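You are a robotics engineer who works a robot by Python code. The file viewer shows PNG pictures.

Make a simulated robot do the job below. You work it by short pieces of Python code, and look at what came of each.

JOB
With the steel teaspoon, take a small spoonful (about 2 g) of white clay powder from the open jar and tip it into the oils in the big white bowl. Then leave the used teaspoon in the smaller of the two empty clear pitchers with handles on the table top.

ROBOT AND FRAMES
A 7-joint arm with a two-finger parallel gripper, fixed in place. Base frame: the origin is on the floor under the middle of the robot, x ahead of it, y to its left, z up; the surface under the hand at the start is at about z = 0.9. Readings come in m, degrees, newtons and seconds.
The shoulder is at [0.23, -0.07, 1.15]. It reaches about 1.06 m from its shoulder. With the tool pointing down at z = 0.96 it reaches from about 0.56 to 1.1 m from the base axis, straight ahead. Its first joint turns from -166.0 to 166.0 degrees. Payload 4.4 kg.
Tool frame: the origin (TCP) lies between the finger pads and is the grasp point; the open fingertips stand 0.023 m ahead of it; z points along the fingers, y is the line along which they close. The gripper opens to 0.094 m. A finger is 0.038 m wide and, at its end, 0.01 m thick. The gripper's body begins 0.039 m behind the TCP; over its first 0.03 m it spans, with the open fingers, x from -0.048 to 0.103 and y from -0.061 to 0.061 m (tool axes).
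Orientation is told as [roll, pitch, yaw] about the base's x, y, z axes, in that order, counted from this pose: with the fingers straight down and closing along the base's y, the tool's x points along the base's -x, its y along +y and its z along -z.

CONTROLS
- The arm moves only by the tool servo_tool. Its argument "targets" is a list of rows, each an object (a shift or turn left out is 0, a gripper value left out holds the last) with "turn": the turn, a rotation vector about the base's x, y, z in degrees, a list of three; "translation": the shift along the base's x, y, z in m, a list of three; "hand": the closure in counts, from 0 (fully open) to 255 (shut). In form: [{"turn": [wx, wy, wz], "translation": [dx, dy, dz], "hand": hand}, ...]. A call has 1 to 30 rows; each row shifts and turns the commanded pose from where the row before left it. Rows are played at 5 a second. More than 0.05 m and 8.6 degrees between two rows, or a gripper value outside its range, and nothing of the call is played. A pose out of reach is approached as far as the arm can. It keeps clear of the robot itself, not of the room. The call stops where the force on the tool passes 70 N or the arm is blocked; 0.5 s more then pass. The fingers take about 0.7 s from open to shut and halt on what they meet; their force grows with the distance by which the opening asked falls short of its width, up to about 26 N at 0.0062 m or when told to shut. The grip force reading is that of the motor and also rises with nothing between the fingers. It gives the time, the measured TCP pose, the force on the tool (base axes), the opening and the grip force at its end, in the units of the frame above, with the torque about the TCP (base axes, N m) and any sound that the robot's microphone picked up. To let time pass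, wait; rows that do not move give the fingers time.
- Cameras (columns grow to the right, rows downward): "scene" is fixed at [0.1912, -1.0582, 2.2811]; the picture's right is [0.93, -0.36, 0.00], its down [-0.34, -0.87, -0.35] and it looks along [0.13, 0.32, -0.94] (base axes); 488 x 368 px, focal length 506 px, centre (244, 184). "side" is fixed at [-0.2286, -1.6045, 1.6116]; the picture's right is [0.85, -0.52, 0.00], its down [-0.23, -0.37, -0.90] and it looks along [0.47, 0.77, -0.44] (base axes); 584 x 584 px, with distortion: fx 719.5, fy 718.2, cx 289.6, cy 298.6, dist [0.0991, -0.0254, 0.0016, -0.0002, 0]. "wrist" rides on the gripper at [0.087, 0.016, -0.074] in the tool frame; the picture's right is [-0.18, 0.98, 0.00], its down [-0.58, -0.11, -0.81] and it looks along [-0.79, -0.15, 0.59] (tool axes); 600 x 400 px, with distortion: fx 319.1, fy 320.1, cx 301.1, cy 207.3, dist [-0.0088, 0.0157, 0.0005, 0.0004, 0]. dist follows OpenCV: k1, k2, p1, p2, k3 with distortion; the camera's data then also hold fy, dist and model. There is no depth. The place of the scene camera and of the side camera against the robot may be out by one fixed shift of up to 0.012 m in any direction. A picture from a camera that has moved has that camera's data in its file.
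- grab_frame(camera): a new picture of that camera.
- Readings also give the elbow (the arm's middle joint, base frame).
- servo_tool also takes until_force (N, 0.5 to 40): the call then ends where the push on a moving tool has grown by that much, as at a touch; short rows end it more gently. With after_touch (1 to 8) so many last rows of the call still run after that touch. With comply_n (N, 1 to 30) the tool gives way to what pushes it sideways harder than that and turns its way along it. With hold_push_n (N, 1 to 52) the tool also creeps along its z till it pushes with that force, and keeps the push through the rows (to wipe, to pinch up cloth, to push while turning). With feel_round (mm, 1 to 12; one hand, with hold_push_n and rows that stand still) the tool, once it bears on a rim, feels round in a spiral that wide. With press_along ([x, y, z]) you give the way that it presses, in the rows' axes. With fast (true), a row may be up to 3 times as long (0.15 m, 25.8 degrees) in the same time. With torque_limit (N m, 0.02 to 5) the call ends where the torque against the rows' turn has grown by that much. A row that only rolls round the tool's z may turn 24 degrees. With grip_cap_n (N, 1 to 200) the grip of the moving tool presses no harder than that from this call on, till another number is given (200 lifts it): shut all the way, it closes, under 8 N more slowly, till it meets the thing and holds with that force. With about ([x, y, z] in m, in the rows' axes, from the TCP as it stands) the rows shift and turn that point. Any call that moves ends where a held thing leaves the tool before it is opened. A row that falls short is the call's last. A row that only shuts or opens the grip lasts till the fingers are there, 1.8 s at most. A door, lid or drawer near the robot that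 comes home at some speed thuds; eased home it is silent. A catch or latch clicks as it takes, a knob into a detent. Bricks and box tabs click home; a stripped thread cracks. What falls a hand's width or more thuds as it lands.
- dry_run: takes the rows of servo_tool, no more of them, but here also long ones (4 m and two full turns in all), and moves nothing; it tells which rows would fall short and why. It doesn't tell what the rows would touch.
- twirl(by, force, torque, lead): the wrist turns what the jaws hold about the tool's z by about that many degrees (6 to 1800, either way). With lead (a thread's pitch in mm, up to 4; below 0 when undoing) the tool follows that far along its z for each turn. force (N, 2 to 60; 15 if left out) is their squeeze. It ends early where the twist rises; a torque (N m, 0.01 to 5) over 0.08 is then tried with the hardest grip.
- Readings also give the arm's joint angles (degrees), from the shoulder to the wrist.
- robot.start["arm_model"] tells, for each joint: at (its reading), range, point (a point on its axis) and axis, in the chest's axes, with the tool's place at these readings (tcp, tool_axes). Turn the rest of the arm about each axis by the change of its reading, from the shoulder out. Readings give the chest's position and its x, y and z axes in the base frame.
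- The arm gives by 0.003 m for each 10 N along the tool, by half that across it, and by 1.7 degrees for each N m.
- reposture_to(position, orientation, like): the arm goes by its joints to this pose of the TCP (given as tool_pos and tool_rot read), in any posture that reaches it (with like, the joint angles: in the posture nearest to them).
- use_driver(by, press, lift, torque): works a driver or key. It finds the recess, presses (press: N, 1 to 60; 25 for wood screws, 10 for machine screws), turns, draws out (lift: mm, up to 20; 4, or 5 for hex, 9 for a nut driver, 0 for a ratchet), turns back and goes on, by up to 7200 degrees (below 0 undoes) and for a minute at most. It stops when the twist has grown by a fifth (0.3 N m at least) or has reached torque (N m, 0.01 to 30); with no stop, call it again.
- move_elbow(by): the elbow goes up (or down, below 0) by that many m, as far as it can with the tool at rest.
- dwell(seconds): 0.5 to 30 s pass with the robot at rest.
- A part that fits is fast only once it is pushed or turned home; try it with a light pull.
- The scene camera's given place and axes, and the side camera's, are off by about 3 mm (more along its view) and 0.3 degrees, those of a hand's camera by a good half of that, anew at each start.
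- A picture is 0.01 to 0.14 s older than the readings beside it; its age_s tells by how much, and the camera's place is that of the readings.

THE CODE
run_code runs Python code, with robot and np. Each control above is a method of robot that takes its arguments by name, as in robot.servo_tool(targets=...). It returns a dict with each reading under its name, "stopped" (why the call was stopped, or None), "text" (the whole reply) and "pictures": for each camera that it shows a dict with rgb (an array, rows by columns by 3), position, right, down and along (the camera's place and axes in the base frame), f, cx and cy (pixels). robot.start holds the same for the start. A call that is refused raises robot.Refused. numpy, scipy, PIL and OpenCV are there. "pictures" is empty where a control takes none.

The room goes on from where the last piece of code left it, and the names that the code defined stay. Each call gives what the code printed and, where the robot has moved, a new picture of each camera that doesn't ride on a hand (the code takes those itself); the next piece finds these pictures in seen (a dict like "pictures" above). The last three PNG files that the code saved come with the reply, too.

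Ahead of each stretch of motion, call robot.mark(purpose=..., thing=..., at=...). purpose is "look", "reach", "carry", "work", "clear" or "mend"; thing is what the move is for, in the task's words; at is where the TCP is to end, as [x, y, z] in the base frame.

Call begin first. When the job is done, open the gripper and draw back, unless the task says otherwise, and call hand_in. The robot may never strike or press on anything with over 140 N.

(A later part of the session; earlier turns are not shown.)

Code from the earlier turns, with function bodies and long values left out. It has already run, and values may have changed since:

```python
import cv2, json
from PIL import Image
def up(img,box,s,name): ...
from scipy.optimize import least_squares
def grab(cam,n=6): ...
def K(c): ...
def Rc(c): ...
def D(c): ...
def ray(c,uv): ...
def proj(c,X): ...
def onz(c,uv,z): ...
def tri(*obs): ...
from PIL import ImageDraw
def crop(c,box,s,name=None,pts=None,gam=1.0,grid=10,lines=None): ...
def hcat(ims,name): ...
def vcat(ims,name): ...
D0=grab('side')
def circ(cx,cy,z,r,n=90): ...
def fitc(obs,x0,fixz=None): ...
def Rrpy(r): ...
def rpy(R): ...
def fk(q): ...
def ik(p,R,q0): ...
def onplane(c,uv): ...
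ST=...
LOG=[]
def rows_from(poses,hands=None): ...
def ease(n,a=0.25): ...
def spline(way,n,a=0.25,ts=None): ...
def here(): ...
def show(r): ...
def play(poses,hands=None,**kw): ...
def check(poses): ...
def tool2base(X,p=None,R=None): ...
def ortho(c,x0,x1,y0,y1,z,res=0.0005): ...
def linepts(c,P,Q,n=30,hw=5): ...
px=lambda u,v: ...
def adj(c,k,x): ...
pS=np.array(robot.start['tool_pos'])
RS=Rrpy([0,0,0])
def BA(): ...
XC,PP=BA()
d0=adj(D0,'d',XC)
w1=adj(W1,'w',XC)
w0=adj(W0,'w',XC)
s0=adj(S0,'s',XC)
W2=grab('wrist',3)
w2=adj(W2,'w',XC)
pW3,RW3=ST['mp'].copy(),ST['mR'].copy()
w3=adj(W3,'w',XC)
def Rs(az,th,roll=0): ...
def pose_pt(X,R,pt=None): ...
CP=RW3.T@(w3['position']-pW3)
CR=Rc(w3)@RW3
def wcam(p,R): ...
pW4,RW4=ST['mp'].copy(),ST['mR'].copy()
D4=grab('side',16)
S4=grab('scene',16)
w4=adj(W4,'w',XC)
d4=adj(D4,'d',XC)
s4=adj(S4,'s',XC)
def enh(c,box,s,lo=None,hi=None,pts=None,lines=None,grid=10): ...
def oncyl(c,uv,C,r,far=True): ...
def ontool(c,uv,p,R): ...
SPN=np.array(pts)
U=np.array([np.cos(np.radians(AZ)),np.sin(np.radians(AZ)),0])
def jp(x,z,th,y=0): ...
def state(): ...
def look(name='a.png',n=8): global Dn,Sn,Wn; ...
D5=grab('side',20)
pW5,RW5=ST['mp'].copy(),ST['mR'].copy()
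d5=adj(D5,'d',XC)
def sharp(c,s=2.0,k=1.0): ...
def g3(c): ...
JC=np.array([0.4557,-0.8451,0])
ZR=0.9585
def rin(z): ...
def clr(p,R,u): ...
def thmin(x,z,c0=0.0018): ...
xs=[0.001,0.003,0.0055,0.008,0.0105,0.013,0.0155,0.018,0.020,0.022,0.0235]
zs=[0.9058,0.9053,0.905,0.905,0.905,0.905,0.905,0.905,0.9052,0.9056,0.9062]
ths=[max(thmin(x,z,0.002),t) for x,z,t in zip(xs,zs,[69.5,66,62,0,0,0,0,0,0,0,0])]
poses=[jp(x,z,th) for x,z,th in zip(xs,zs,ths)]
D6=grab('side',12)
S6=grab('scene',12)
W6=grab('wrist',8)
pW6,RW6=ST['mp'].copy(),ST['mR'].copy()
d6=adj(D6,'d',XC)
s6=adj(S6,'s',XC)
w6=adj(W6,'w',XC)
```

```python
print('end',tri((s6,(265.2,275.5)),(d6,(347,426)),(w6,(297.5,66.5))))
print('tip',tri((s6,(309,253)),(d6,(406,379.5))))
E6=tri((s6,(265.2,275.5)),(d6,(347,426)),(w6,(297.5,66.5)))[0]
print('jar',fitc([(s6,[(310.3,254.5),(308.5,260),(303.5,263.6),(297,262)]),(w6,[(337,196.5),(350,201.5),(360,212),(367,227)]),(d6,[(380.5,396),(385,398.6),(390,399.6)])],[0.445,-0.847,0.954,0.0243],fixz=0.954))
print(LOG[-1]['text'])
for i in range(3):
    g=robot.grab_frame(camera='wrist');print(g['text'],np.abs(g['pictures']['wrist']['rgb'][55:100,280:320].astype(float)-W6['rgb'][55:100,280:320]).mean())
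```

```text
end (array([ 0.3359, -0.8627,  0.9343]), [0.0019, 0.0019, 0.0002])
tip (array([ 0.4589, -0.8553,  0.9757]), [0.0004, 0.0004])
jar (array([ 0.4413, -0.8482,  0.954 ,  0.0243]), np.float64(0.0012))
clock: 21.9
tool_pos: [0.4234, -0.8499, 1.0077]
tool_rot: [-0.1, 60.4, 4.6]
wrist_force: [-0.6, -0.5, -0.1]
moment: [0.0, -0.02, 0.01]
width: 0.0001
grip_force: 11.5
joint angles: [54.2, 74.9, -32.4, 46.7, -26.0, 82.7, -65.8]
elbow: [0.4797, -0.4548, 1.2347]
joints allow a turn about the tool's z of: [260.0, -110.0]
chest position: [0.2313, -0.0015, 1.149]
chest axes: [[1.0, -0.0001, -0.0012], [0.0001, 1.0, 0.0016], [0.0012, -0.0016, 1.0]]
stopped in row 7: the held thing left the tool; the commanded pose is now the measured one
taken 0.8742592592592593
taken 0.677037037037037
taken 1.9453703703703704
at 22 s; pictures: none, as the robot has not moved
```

```python
def refit(a,b,x0,extra=[]): return fitc([(s0,a),(d0,b)]+extra,x0)
bp=refit([(218.3,307),(239,285),(225,291),(250,288),(239,330),(225,324),(252,325)],[(282,409),(288,396),(315,386.5),(335,390.5),(297,425.5),(315,429.5),(332,428),(345,423)],[0.25,-0.9,1.05,0.055])[0]
sp=refit([(168,284),(170,276),(178,268),(186,266.5),(203,285),(200,295),(185,302),(175,299)],[(186.5,412),(190,403),(201,396.5),(215,393.5),(203,428),(223,428),(238,422),(247.5,410),(191,421)],[0.15,-0.8,1.02,0.045])[0]
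spb=refit([(177.8,290),(190,277.8),(181,281),(199,282),(201.5,288),(181,299)],[(199,472),(220,458),(240,470),(218,484.5),(205,462),(233,481)],[0.15,-0.8,0.91,0.035])[0]
c3,e=refit([(247,255.5),(268.6,255.5),(257.8,245),(257.8,266.5)],[(309,397),(344,397),(326,387),(326,408)],[0.33,-0.81,0.96,0.029],[(w6,[(334,40),(345,69),(365,83.5),(388,87.5),(415,80),(438,60),(447.5,35),(342,8)])])
c2=refit([(221,244),(242.8,244),(231.8,233.3),(231.8,255)],[(264,391),(299,391),(281,381.5),(281,401.5)],[0.28,-0.75,0.96,0.029])[0]
c1=refit([(194,236),(215.4,236),(205,226),(205,247)],[(217.5,389),(252.5,389),(235,379),(235,399.5)],[0.22,-0.71,0.963,0.029])[0]
bw=refit([(337,124),(340,111),(350,100),(365,94),(405,105),(415,118),(418.7,135),(414,150),(400,162),(342,143)],[(392.5,257),(397,248),(415,241.5),(475,245),(495,253),(504,265),(498,274),(400,268),(412,275)],[0.78,-0.6,1.03,0.1],[(w0,[(250,177.5),(280,182),(305,195),(318,218),(205,186),(225,179)])])[0]
spout=tri((s0,(273.3,306.5)),(d0,(375.5,401)));spray=tri((s0,(284,323)),(d0,(401,393.5)))
print('big',bp,'spout',spout,'\nsmall',sp,spb,'\ncups',c3,e,c2,c1,'\nbowl',bw,'spray',spray)
def box(x0,x1,y0,y1,z0,z1,st=0.004):
    g=[np.linspace(a,b,max(2,int(abs(b-a)/st)+1)) for a,b in((x0,x1),(y0,y1),(z0,z1))]
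    G=np.stack(np.meshgrid(*g,indexing='ij'),-1);m=np.ones(G.shape[:3],bool);m[1:-1,1:-1,1:-1]=False;return G[m]
def sph(c,r,n=150):
    i=np.arange(n)+.5;ph=np.arccos(1-2*i/n);t=np.pi*(1+5**.5)*i;return np.array(c)+r*np.c_[np.cos(t)*np.sin(ph),np.sin(t)*np.sin(ph),np.cos(ph)]
def hand(w):
    h=w/2+.001;f=[]
    for s in(1,-1): f+=[box(-.019,.019,s*h,s*(h+.010),.008,.023,.003),box(-.019,.019,s*h,s*(h+.0155),-.039,.008,.003)]
    return {'fing':np.vstack(f),'body':np.vstack([box(-.024,.024,-.054,.054,-.063,-.039),box(-.028,.028,-.052,.052,-.102,-.063),box(-.048,-.028,-.025,.025,-.1,-.06)]),
     'cam':np.vstack([sph([.098,.018,-.083],.022)]+[sph(np.array([.03,.005,-.11])*(1-t)+np.array([.09,.018,-.088])*t,.007,20) for t in np.linspace(0,1,8)]),
     'wrist':np.vstack([sph([0,0,-.125],.042),sph([0,0,-.177],.058,300)])}
def cone(c,rb,z0=0.9005):
    return np.vstack([circ(c[0],c[1],z,rb+(c[3]-rb)*(z-z0)/(c[2]-z0),n=int(c[3]*2500)) for z in np.linspace(z0,c[2],int((c[2]-z0)/.003))])
from scipy.spatial import cKDTree
dsp=spout[0][:2]-bp[:2];aa=np.arctan2(dsp[1],dsp[0])
SPT=np.vstack([np.linspace([bp[0]+bp[3]*np.cos(aa+k),bp[1]+bp[3]*np.sin(aa+k),z],spout[0],12) for k in(-.55,-.3,0,.3,.55) for z in(bp[2],bp[2]-.02,bp[2]-.04)])
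OBS={'big':np.vstack([cone(bp,.041),SPT]),'small':cone(sp,.034),'cup3':cone(c3,.02),'cup2':cone(c2,.02),'cup1':cone(c1,.02),'bowl':cone(bw,.09),
 'spray':np.vstack([box(.272,.325,-1.085,-.995,1.03,1.085,.006),cone([.292,-1.055,1.03,.027],.027)])}
TR={k:cKDTree(v) for k,v in OBS.items()}
def coll(p,R,w,lim=0.03):
    out={}
    for hn,H in hand(w).items():
        X=p+H@R.T
        for k,t in TR.items():
            d=t.query(X,distance_upper_bound=lim)[0].min()
            if d<lim: out[hn+'-'+k]=round(float(d),4)
    return out
H=np.vstack(list(hand(0).values()))[::3];O=np.vstack([OBS['spray'][::3],SPT])
hcat([crop(D6,(340,230,520,520),4,pts=np.r_[proj(d6,tool2base(H,pW6,RW6)),proj(d6,O)],grid=0),crop(S6,(250,190,390,368),6,pts=np.r_[proj(s6,tool2base(H,pW6,RW6)),proj(s6,O)],grid=0)],'a.png')
# spoon pose now
T6=tri((s6,(309,253)),(d6,(406,379.5)))[0]
print(np.linalg.norm(T6-E6),np.degrees(np.arctan2((T6-E6)[2],np.linalg.norm((T6-E6)[:2]))))
```

```text
big [ 0.2386 -0.9256  1.0409  0.0509] spout (array([ 0.3145, -0.9542,  1.0414]), [0.0016, 0.0016]) 
small [ 0.1351 -0.8213  1.0116  0.0439] [ 0.1348 -0.819   0.9015  0.0316] 
cups [ 0.3352 -0.8093  0.9569  0.0294] 0.001 [ 0.2816 -0.7561  0.9571  0.0291] [ 0.2209 -0.7097  0.9562  0.0292] 
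bowl [ 0.7586 -0.6176  1.036   0.1113] spray (array([ 0.3194, -1.0002,  1.0782]), [0.0011, 0.0011])
0.1299108559668409 18.568762466904897
at 22 s; pictures: a.png
```

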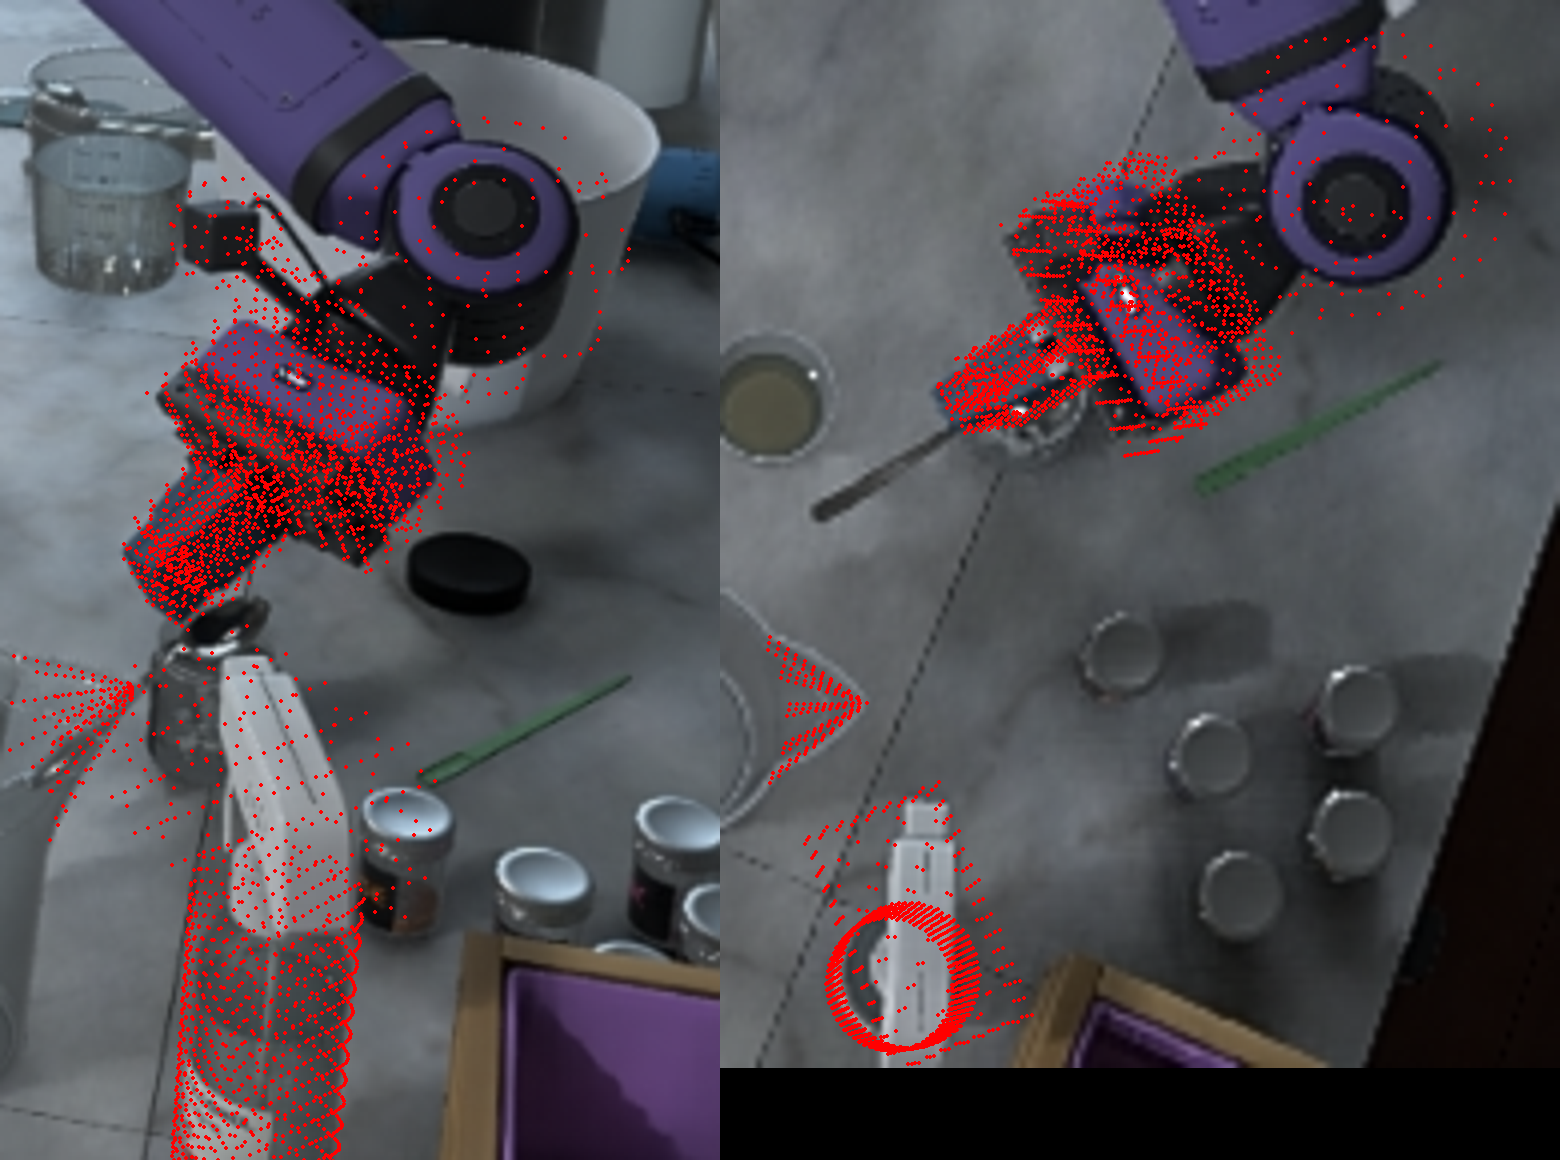

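```python
END=np.array([0.0275,0,0.0205])  # handle end in the old tool frame
azs=4.5
Rsp=Rs(azs,-16);psp=E6-Rsp@END
hcat([enh(D6,(335,365,425,440),10,pts=proj(d6,psp+SPN[np.r_[0:36,216:len(SPN)]]@Rsp.T)),enh(S6,(255,235,325,290),11,pts=proj(s6,psp+SPN[np.r_[0:36,216:len(SPN)]]@Rsp.T))],'a.png')
for lean in(-10,-16,-22,-28):
    for s in(0.016,0.024,0.032):
        hp=psp+Rsp@np.array([0.0275-s,0,0.021]);R=Rs(azs,lean);p=hp-R@np.array([0,0,0.012])
        print(lean,s,p,coll(p,R,0.020))
```

```text
-10 0.016 [ 0.3493 -0.8617  0.9501] {'fing-cup3': 0.0006, 'body-big': 0.0163, 'body-cup3': 0.0274, 'cam-big': 0.0027, 'wrist-big': 0.0249}
-10 0.024 [ 0.357  -0.8611  0.9523] {'fing-cup3': 0.0007, 'body-big': 0.0231, 'body-cup3': 0.0296, 'cam-big': 0.003}
-10 0.032 [ 0.3647 -0.8605  0.9545] {'fing-cup3': 0.0005, 'cam-big': 0.0044}
-16 0.016 [ 0.3481 -0.8618  0.9498] {'fing-cup3': 0.0002, 'body-big': 0.0065, 'body-cup3': 0.0237, 'cam-big': 0.003, 'wrist-big': 0.0135}
-16 0.024 [ 0.3558 -0.8612  0.952 ] {'fing-cup3': 0.0005, 'body-big': 0.013, 'body-cup3': 0.026, 'cam-big': 0.0032, 'wrist-big': 0.0198}
-16 0.032 [ 0.3634 -0.8606  0.9542] {'fing-cup3': 0.0009, 'body-big': 0.0199, 'body-cup3': 0.0281, 'cam-big': 0.0036, 'wrist-big': 0.0264}
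-22 0.016 [ 0.3469 -0.8619  0.9494] {'fing-cup3': 0.0005, 'body-big': 0.0013, 'body-cup3': 0.0196, 'cam-big': 0.0044, 'wrist-big': 0.0044}
-22 0.024 [ 0.3546 -0.8613  0.9516] {'fing-cup3': 0.0006, 'body-big': 0.0063, 'body-cup3': 0.0218, 'cam-big': 0.004, 'wrist-big': 0.0085}
-22 0.032 [ 0.3623 -0.8607  0.9538] {'fing-cup3': 0.0007, 'body-big': 0.011, 'body-cup3': 0.0241, 'cam-big': 0.004, 'wrist-big': 0.0146}
-28 0.016 [ 0.3458 -0.862   0.9488] {'fing-cup3': 0.0001, 'body-big': 0.0005, 'body-cup3': 0.0156, 'cam-big': 0.0063, 'cam-small': 0.0275, 'wrist-big': 0.0017}
-28 0.024 [ 0.3535 -0.8614  0.951 ] {'fing-cup3': 0.0005, 'body-big': 0.0011, 'body-cup3': 0.0173, 'cam-big': 0.005, 'wrist-big': 0.0025}
-28 0.032 [ 0.3611 -0.8608  0.9533] {'fing-cup3': 0.0003, 'body-big': 0.0048, 'body-cup3': 0.0195, 'cam-big': 0.0047, 'wrist-big': 0.002}
at 22 s; pictures: a.png
```

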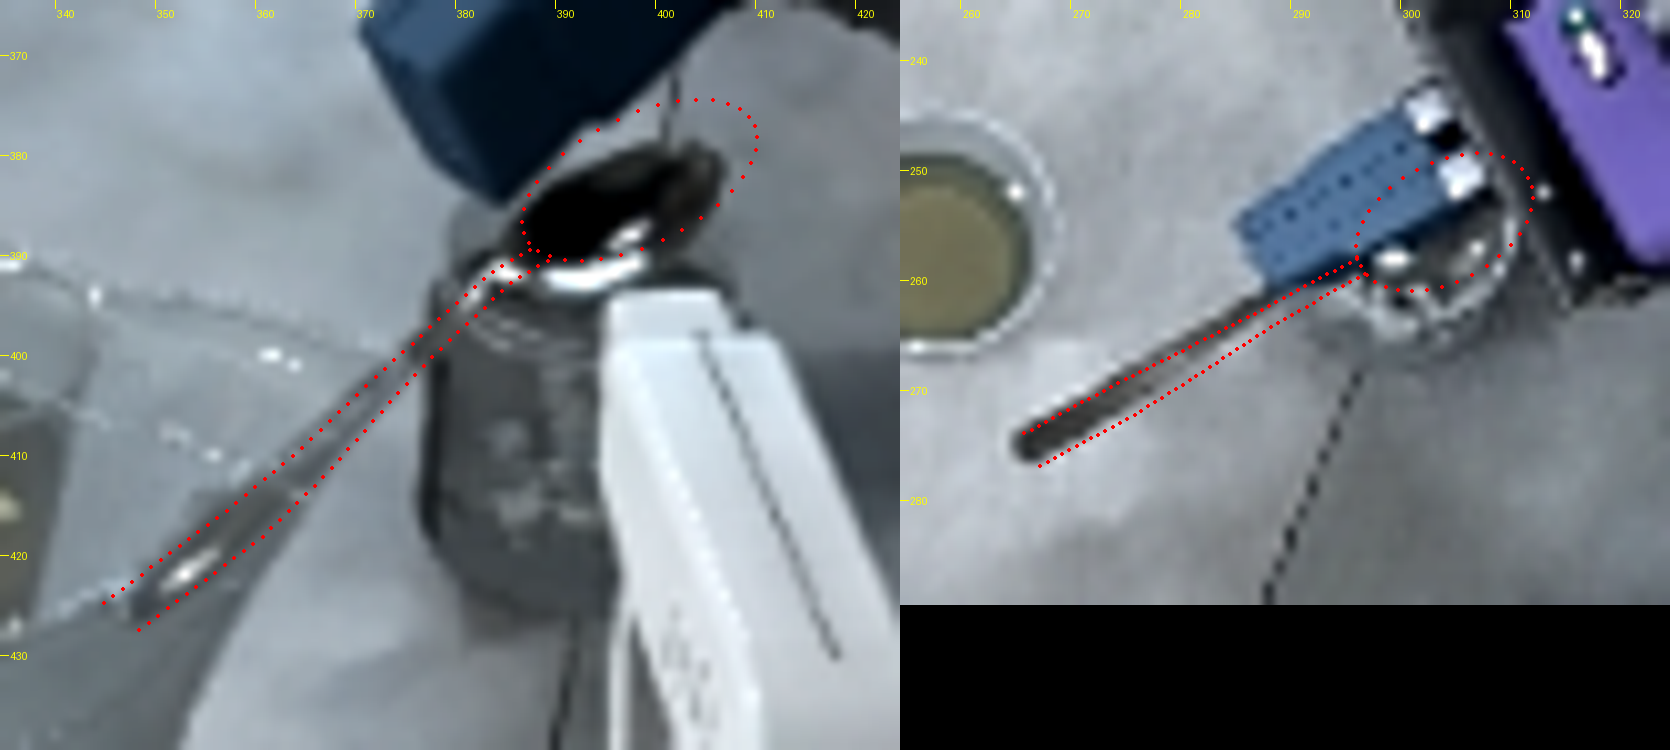

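```python
D6=grab('side',24);S6=grab('scene',24);d6=adj(D6,'d',XC);s6=adj(S6,'s',XC)
enh(D6,(338,372,412,434),18).save('a.png')
hcat([enh(S6,(258,242,318,284),16),enh(W6,(282,58,315,105),12)],'b.png')
def diffimg(a,b,box,s):
    A_=a['rgb'].astype(float).mean(2);B_=b['rgb'].astype(float).mean(2);x0,y0,x1,y1=box
    Dm=np.log((A_+5)/(B_+5));Dm-=np.median(Dm[y0:y1,x0:x1]);c=dict(a);c['rgb']=np.repeat(np.clip(128+Dm*250,0,255)[...,None],3,2).astype(np.uint8);return crop(c,box,s)
diffimg(D6,D5,(338,372,412,434),18).save('c.png')
```

```text
at 22 s; pictures: a.png, b.png, c.png
```

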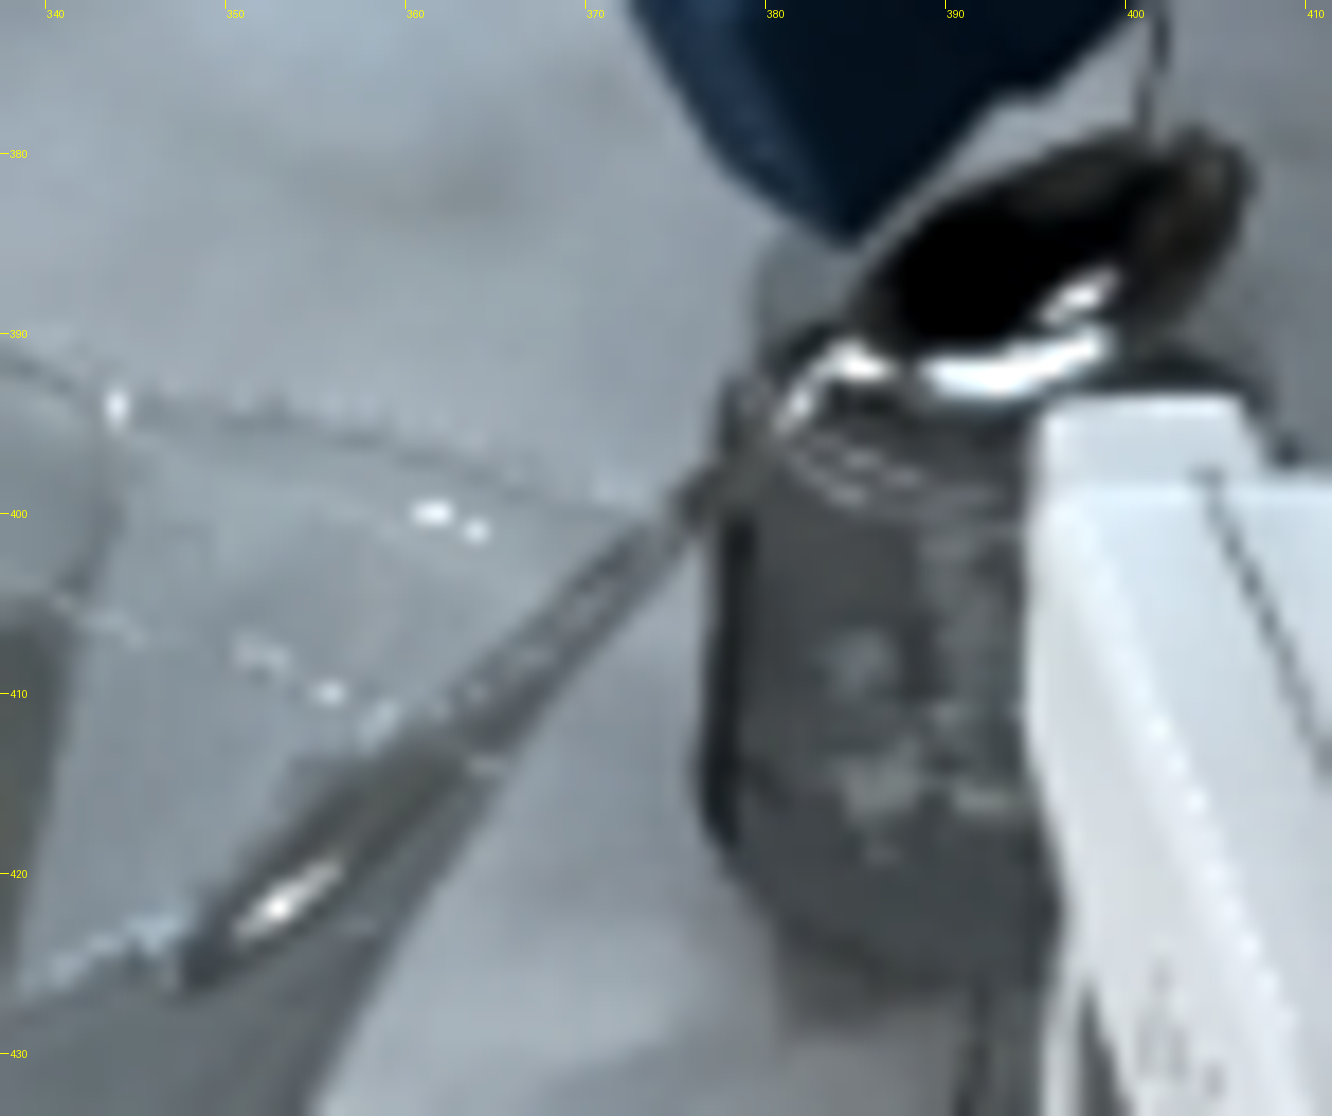

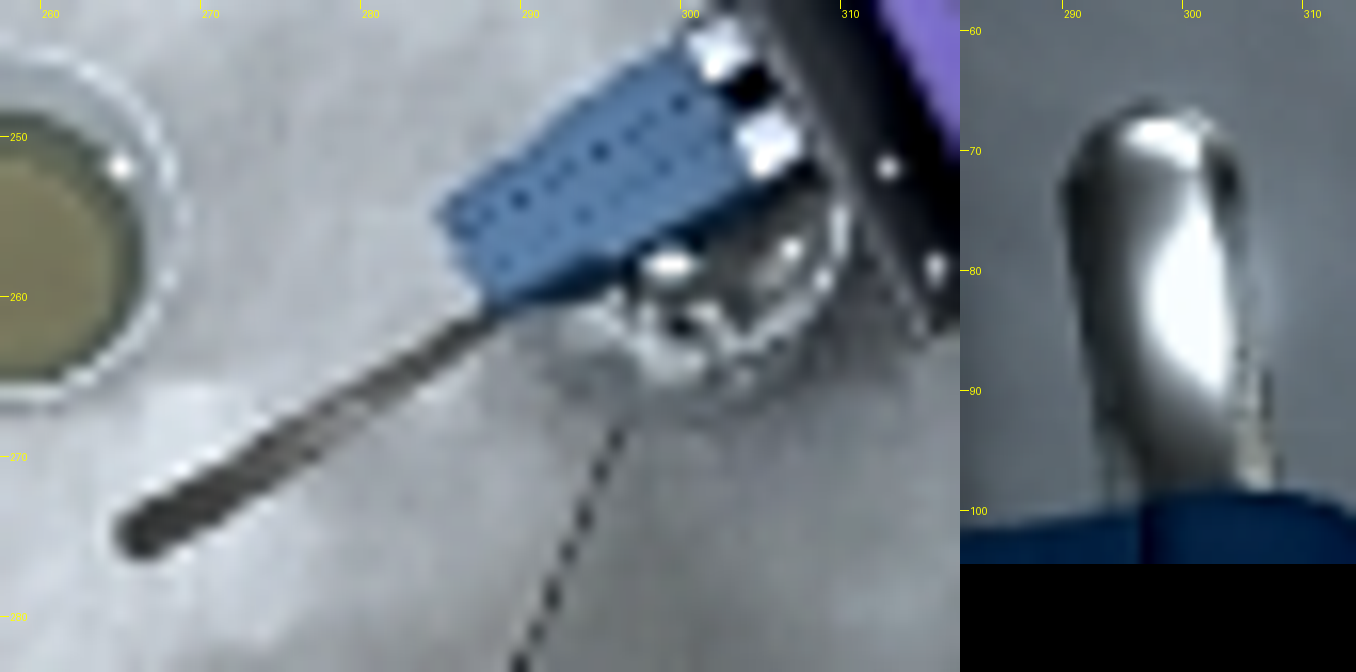

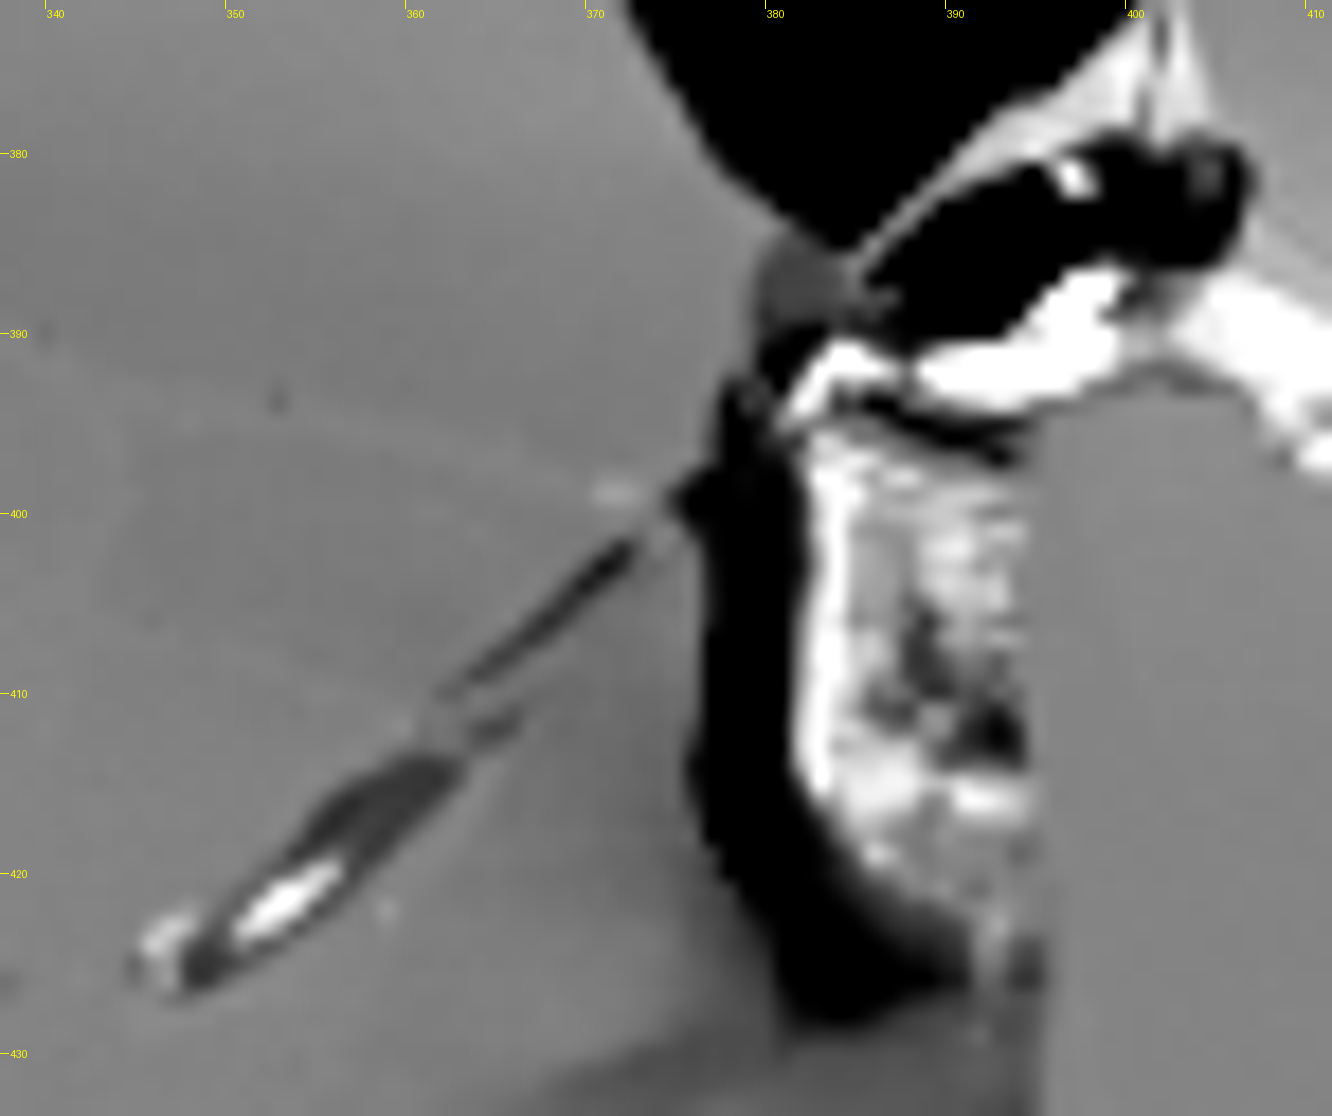

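```python
from scipy.spatial import ConvexHull
def bowlpts(m):
    cx,cz,a,b,dep,sl,sag=m;o=[]
    t=np.linspace(0,2*np.pi,72,endpoint=False)
    for rr in (1,.97,.92,.85,.75,.6,.4,.2):
        x=a*rr*np.cos(t);o.append(np.c_[cx+x,b*rr*np.sin(t),cz-x*sl-sag*(x/a)**2+dep*(1-rr**2)**0.75])
    return np.vstack(o)
def hulld(Uv,pts):
    h=ConvexHull(Uv);return (np.array(pts)@h.equations[:,:2].T+h.equations[:,2]).max(1)
HX=np.array([-0.066,-0.0584,-0.0464,-0.0336,-0.015,0,0.012,0.028]);HZ=np.array([0.0117,0.0103,0.0118,0.0142,0.0185,0.0208,0.0213,0.0203])
hx=np.arange(-0.066,0.0281,0.001);HL=np.c_[hx,0*hx,np.interp(hx,HX,HZ)]
def lined(Uv,pts):
    o=[]
    for q in pts:
        i=min(np.linalg.norm(Uv-q,axis=1).argmin(),len(Uv)-2);d=Uv[i+1]-Uv[i];d/=np.linalg.norm(d);o.append(d[0]*(q[1]-Uv[i][1])-d[1]*(q[0]-Uv[i][0]))
    return np.array(o)
pLie=pW3+RW3@np.array([0,0.001,0])
def f(x):
    m=x[:7];Bp=bowlpts(m);o=[]
    o+=list(hulld(proj(w1,pLie+Bp@RW3.T),[(304.5,169.5),(307,176.5),(315,184.5),(323,186.5),(331,185),(338,178),(341.5,168)])/1.2)
    o+=list(hulld(proj(w0,pLie+Bp@RW3.T),[(251,63.5),(239.2,47),(260.2,47),(243,57),(257,58.5),(255,34),(243,34)])/1.0)
    o+=list(hulld(proj(d0,pLie+Bp@RW3.T),[(347.6,329.2),(342,327.6),(335,328.3),(327.3,331),(337,338.3),(345,334)])/.8)
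    o+=list(hulld(proj(d4,pW4+Bp@RW4.T),[(388.3,336),(371,328),(373,332),(377,335),(381,337),(385,337.2)])/.7)
    o+=list(hulld(proj(d5,pW5+Bp@RW5.T),[(404.8,383),(401,384.8),(396,381),(392.5,375),(391.5,369),(393.5,364),(404.3,376),(402.5,371)])/.7)
    R=Rs(*x[10:13]);p=x[7:10]
    o+=list(hulld(proj(d6,p+Bp@R.T),[(385,388),(390,382.5),(395,380.3),(400,379),(404,378.6),(407,381.5),(405,387),(401,391),(393,394)])/.6)
    E=p+R@HL[-1]
    for c,uv in((s6,(265,275.6)),(d6,(345,426)),(w6,(297,66))):o+=list((proj(c,E)[0]-uv)/.8)
    o+=list(lined(proj(d6,p+HL@R.T),[(383,392),(376,399.5),(368,407),(357,417)])/.7)
    o+=list(lined(proj(s6,p+HL@R.T),[(287,262),(278,267.7),(270,272.5)])/.5)
    o+=list(lined(proj(w6,p+HL@R.T),[(300.3,97)])/1)
    o+=list((m-[-0.0885,.0125,.0225,.014,.01,.035,0])/[.003,.003,.002,.001,.002,.05,.002]);o.append(x[12]/8)
    return np.array(o)
r_=least_squares(f,np.r_[-0.0885,.0125,.0225,.014,.01,.035,0,psp,4.5,-16,0],x_scale=np.r_[[.001]*5,.02,.001,[.001]*3,1,1,1],loss='soft_l1')
print(r_.x,r_.cost);print(np.round(r_.fun,1))
MB=r_.x[:7];psp=r_.x[7:10];Rsp=Rs(*r_.x[10:13]);print('end',psp+Rsp@HL[-1],'neck',psp+Rsp@HL[0],'tip',psp+Rsp@bowlpts(MB)[36], 'tip tool',bowlpts(MB)[36])
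X=psp+np.r_[bowlpts(MB)[:72:2],HL[::3]]@Rsp.T
hcat([enh(D6,(335,365,425,440),10,pts=proj(d6,X)),enh(S6,(255,235,325,290),11,pts=proj(s6,X))],'a.png')
```

```text
[-0.0888  0.0149  0.0226  0.014   0.009   0.0001  0.0013  0.3591 -0.8573
  0.9595  8.8652 -9.9809 -4.8161] 11.892005389723515
[-0.7 -0.5  0.3  0.5  0.7  0.4  1.5 -0.2 -0.1  0.6 -0.7 -0.7  0.5 -1.
 -0.1  0.6  0.4  0.3  2.1 -0.3  0.4 -0.5 -0.5 -1.  -0.5 -0.4 -0.9  1.
  0.3  0.5  1.   0.3 -0.5 -0.4 -0.1  0.5 -0.3 -0.7 -0.  -0.  -0.1  0.1
  0.1  1.   0.   0.7 -0.2  0.2 -0.7  1.4 -0.2  0.4  1.  -0.3  0.5  1.
 -1.6 -0.1  0.8  0.1  0.  -0.5 -0.7  0.6 -0.6]
end [ 0.3356 -0.8627  0.9347] neck [ 0.4255 -0.848   0.9595] tip [ 0.47   -0.8412  0.9655] tip tool [-0.1114  0.      0.0136]
at 22 s; pictures: a.png
```

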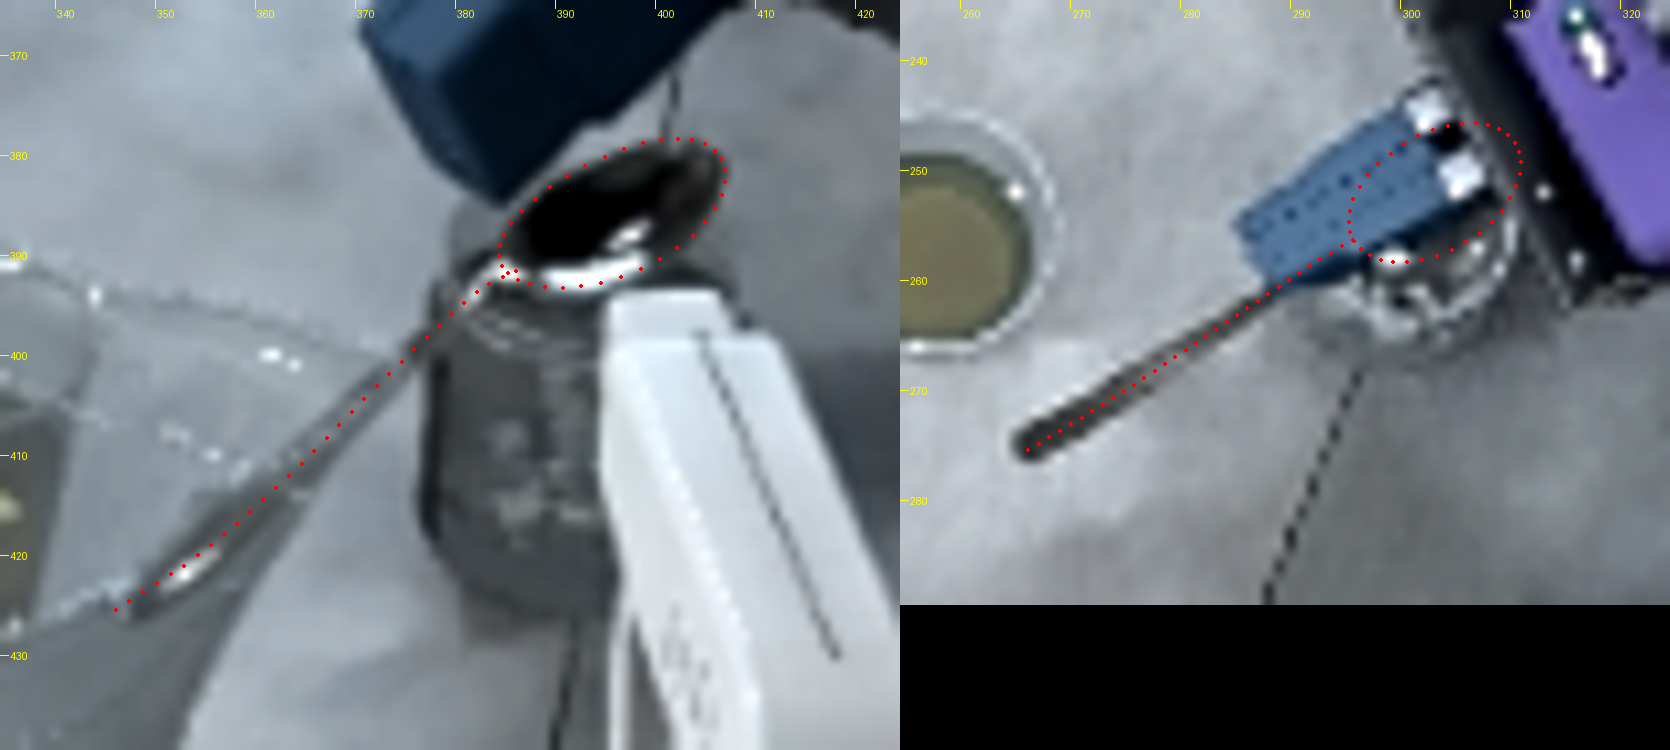

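```python
def onx(c,uv,p,R,x):
    o,d=ray(c,uv);o=R.T@(o-p);d=R.T@d;return o+d*(x-o[0])/d[0]
for uv in [(302,100),(325,96),(332,103),(336.3,133),(341.5,135),(346,160),(350,185),(352,206),(314,212),(357,208),(274,104),(250,112),(244,145),(235,151),(228,185),(221,218)]:
    print(uv,onx(w3,uv,pW3,RW3,0.0185))
# camera body corners
def ccube(c0,h=0.0125,L=0.025):
    return np.array([c0+CR.T@np.array([a*h,b*h,-k]) for a in(-1,1) for b in(-1,1) for k in(0.001,L)])
CU=ccube(CP);print(CU)
hcat([enh(D0,(190,95,235,135),12,pts=proj(d0,tool2base(CU,pS,RS))),enh(S4,(262,175,292,203),16,pts=proj(s4,tool2base(CU,pW4,RW4))),enh(D4,(322,218,357,250),14,pts=proj(d4,tool2base(CU,pW4,RW4)))],'a.png')
print('cup by wrist only',fitc([(w6,[(334,40),(345,69),(365,83.5),(388,87.5),(415,80),(438,60),(447.5,35),(342,8)])],c3,fixz=0.957))
print('cup by wrist 4',fitc([(w4,[(168.5,10),(174,36),(190,55),(215,66),(235,60),(250,42),(255,25)])],c3,fixz=0.957))
print('big base by wrist',fitc([(w6,[(180,0),(195,21),(218,30),(245,23),(268,0)])],[.24,-.92,.9,.04],fixz=0.9035))
```

```text
(302, 100) [0.0185 0.0063 0.0242]
(325, 96) [0.0185 0.0146 0.0244]
(332, 103) [0.0185 0.0168 0.0198]
(336.3, 133) [0.0185 0.0173 0.0042]
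(341.5, 135) [0.0185 0.0189 0.003 ]
(346, 160) [ 0.0185  0.0194 -0.008 ]
(350, 185) [ 0.0185  0.0197 -0.0175]
(352, 206) [ 0.0185  0.0196 -0.0246]
(314, 212) [ 0.0185  0.0096 -0.0253]
(357, 208) [ 0.0185  0.0209 -0.0255]
(274, 104) [ 0.0185 -0.0041  0.0246]
(250, 112) [ 0.0185 -0.013   0.0221]
(244, 145) [ 0.0185 -0.0133  0.0049]
(235, 151) [ 0.0185 -0.0161  0.0026]
(228, 185) [ 0.0185 -0.0164 -0.0119]
(221, 218) [ 0.0185 -0.0167 -0.0239]
[[ 0.0972  0.0085 -0.0647]
 [ 0.1163  0.0121 -0.0789]
 [ 0.0827  0.0058 -0.0849]
 [ 0.1018  0.0094 -0.0991]
 [ 0.0926  0.033  -0.0646]
 [ 0.1116  0.0367 -0.0788]
 [ 0.0781  0.0303 -0.0848]
 [ 0.0971  0.034  -0.099 ]]
cup by wrist only (array([ 0.3358, -0.8094,  0.957 ,  0.0295]), np.float64(0.0003))
cup by wrist 4 (array([ 0.3345, -0.8075,  0.957 ,  0.0299]), np.float64(0.0005))
big base by wrist (array([ 0.2424, -0.9245,  0.9035,  0.0397]), np.float64(0.0004))
at 22 s; pictures: a.png
```

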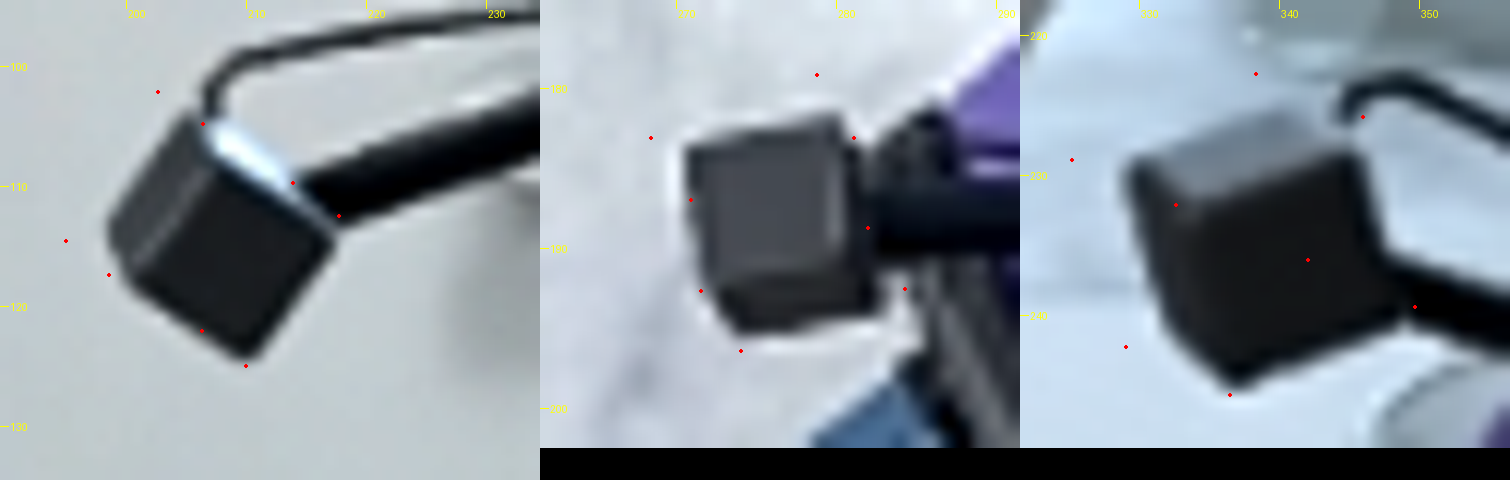

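```python
def hand(w):
    h=w/2+.001;f=[]
    for s in(1,-1): f+=[box(-.0187,.0187,s*h,s*(h+.010),.004,.023,.002),box(-.0187,.0187,s*h,s*(h+.0132),-.025,.004,.002),box(-.019,.019,s*h,s*(h+.015),-.039,-.025,.003)]
    return {'fing':np.vstack(f),'body':np.vstack([box(-.024,.024,-.054,.054,-.063,-.039),box(-.028,.028,-.052,.052,-.102,-.063),box(-.048,-.028,-.025,.025,-.1,-.06)]),
     'cam':np.vstack([CP+[0,-.002,0]+box(-.0125,.0125,-.0125,.0125,-.025,0.002,.003)@CR]+[sph(np.array([.03,.005,-.11])*(1-t)+np.array([.09,.018,-.088])*t,.006,20) for t in np.linspace(0,1,8)]),
     'wrist':np.vstack([sph([0,0,-.125],.040),sph([0,0,-.177],.055,300)])}
g=W2['rgb'].astype(np.float32).mean(2)
Rl=RW3;ims=[]
ss=np.arange(0.034,-0.07,-0.0001);ts=np.arange(-.009,.009,.0001);SS,TT=np.meshgrid(ss,ts)
X=pW3+np.stack([SS,TT,np.interp(SS,HX,HZ)-.0005],-1).reshape(-1,3)@RW3.T
Uv=proj(w2,X).reshape(SS.shape+(2,)).astype(np.float32)
im=cv2.remap(W2['rgb'],Uv[...,0],Uv[...,1],cv2.INTER_CUBIC);im=cv2.resize(cv2.convertScaleAbs(im,alpha=1.8),None,fx=1.5,fy=3.0)
im=Image.fromarray(im);d=ImageDraw.Draw(im)
for s in range(0,95,10): x=(0.034-(0.028-s/1000))*15000;d.line([(x,0),(x,20)],fill=(255,255,0));d.text((x+2,20),str(s),fill=(255,255,0))
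for t in range(-8,9,2): y=(t+9)*30;d.line([(0,y),(20,y)],fill=(255,255,0));d.text((22,y-5),str(t),fill=(255,255,0))
im.save('a.png')
enh(W6,(325,188,378,242),18).save('b.png')
for azg,roll in((8,0),(8,-4),(5,0)):
  for lean in(-8,-12,-16):
    for s in(0.026,0.032,0.038):
        hp=psp+Rsp@np.array([0.028-s,0,0.0208]);R=Rs(azg,lean,roll);p=hp-R@np.array([0,0.001,0.014])
        print(azg,roll,lean,s,p,coll(p,R,0.015,0.02))
```

```text
8 0 -8 0.026 [ 0.3592 -0.8601  0.9526] {'fing-cup3': 0.0026, 'cam-big': 0.0068}
8 0 -8 0.032 [ 0.365  -0.8592  0.9537] {'fing-cup3': 0.0028, 'cam-big': 0.0084}
8 0 -8 0.038 [ 0.3709 -0.8582  0.9547] {'fing-cup3': 0.0038, 'cam-big': 0.0105}
8 0 -12 0.026 [ 0.3583 -0.8602  0.9525] {'fing-cup3': 0.0027, 'cam-big': 0.0061}
8 0 -12 0.032 [ 0.3641 -0.8593  0.9535] {'fing-cup3': 0.0027, 'cam-big': 0.0073}
8 0 -12 0.038 [ 0.3699 -0.8584  0.9545] {'fing-cup3': 0.0036, 'cam-big': 0.0089}
8 0 -16 0.026 [ 0.3573 -0.8603  0.9522] {'fing-cup3': 0.0026, 'body-big': 0.016, 'cam-big': 0.0059}
8 0 -16 0.032 [ 0.3632 -0.8594  0.9533] {'fing-cup3': 0.0027, 'cam-big': 0.0068}
8 0 -16 0.038 [ 0.369  -0.8585  0.9543] {'fing-cup3': 0.0031, 'cam-big': 0.0078}
8 -4 -8 0.026 [ 0.3591 -0.8591  0.9527] {'fing-cup3': 0.0012, 'cam-big': 0.0144}
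8 -4 -8 0.032 [ 0.3649 -0.8582  0.9537] {'fing-cup3': 0.0016, 'cam-big': 0.0158}
8 -4 -8 0.038 [ 0.3707 -0.8573  0.9547] {'fing-cup3': 0.0024, 'cam-big': 0.0172}
8 -4 -12 0.026 [ 0.3581 -0.8592  0.9525] {'fing-cup3': 0.0013, 'cam-big': 0.0138}
8 -4 -12 0.032 [ 0.3639 -0.8583  0.9535] {'fing-cup3': 0.0013, 'cam-big': 0.0149}
8 -4 -12 0.038 [ 0.3698 -0.8574  0.9546] {'fing-cup3': 0.0023, 'cam-big': 0.0164}
8 -4 -16 0.026 [ 0.3572 -0.8594  0.9523] {'fing-cup3': 0.001, 'body-big': 0.0192, 'cam-big': 0.0133}
8 -4 -16 0.032 [ 0.363  -0.8585  0.9533] {'fing-cup3': 0.0012, 'cam-big': 0.0144}
8 -4 -16 0.038 [ 0.3688 -0.8575  0.9543] {'fing-cup3': 0.0016, 'cam-big': 0.0155}
5 0 -8 0.026 [ 0.3591 -0.86    0.9526] {'fing-cup3': 0.0016, 'cam-big': 0.0127}
5 0 -8 0.032 [ 0.365  -0.8591  0.9537] {'fing-cup3': 0.0018, 'cam-big': 0.0143}
5 0 -8 0.038 [ 0.3708 -0.8582  0.9547] {'fing-cup3': 0.0033, 'cam-big': 0.0164}
5 0 -12 0.026 [ 0.3582 -0.8601  0.9525] {'fing-cup3': 0.0016, 'cam-big': 0.0123}
5 0 -12 0.032 [ 0.364  -0.8591  0.9535] {'fing-cup3': 0.0019, 'cam-big': 0.0135}
5 0 -12 0.038 [ 0.3699 -0.8582  0.9545] {'fing-cup3': 0.0026, 'cam-big': 0.015}
5 0 -16 0.026 [ 0.3572 -0.8601  0.9522] {'fing-cup3': 0.0018, 'body-big': 0.0149, 'cam-big': 0.0121}
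5 0 -16 0.032 [ 0.3631 -0.8592  0.9533] {'fing-cup3': 0.0015, 'cam-big': 0.0133}
5 0 -16 0.038 [ 0.3689 -0.8583  0.9543] {'fing-cup3': 0.0023, 'cam-big': 0.0144}
at 22 s; pictures: a.png, b.png
```

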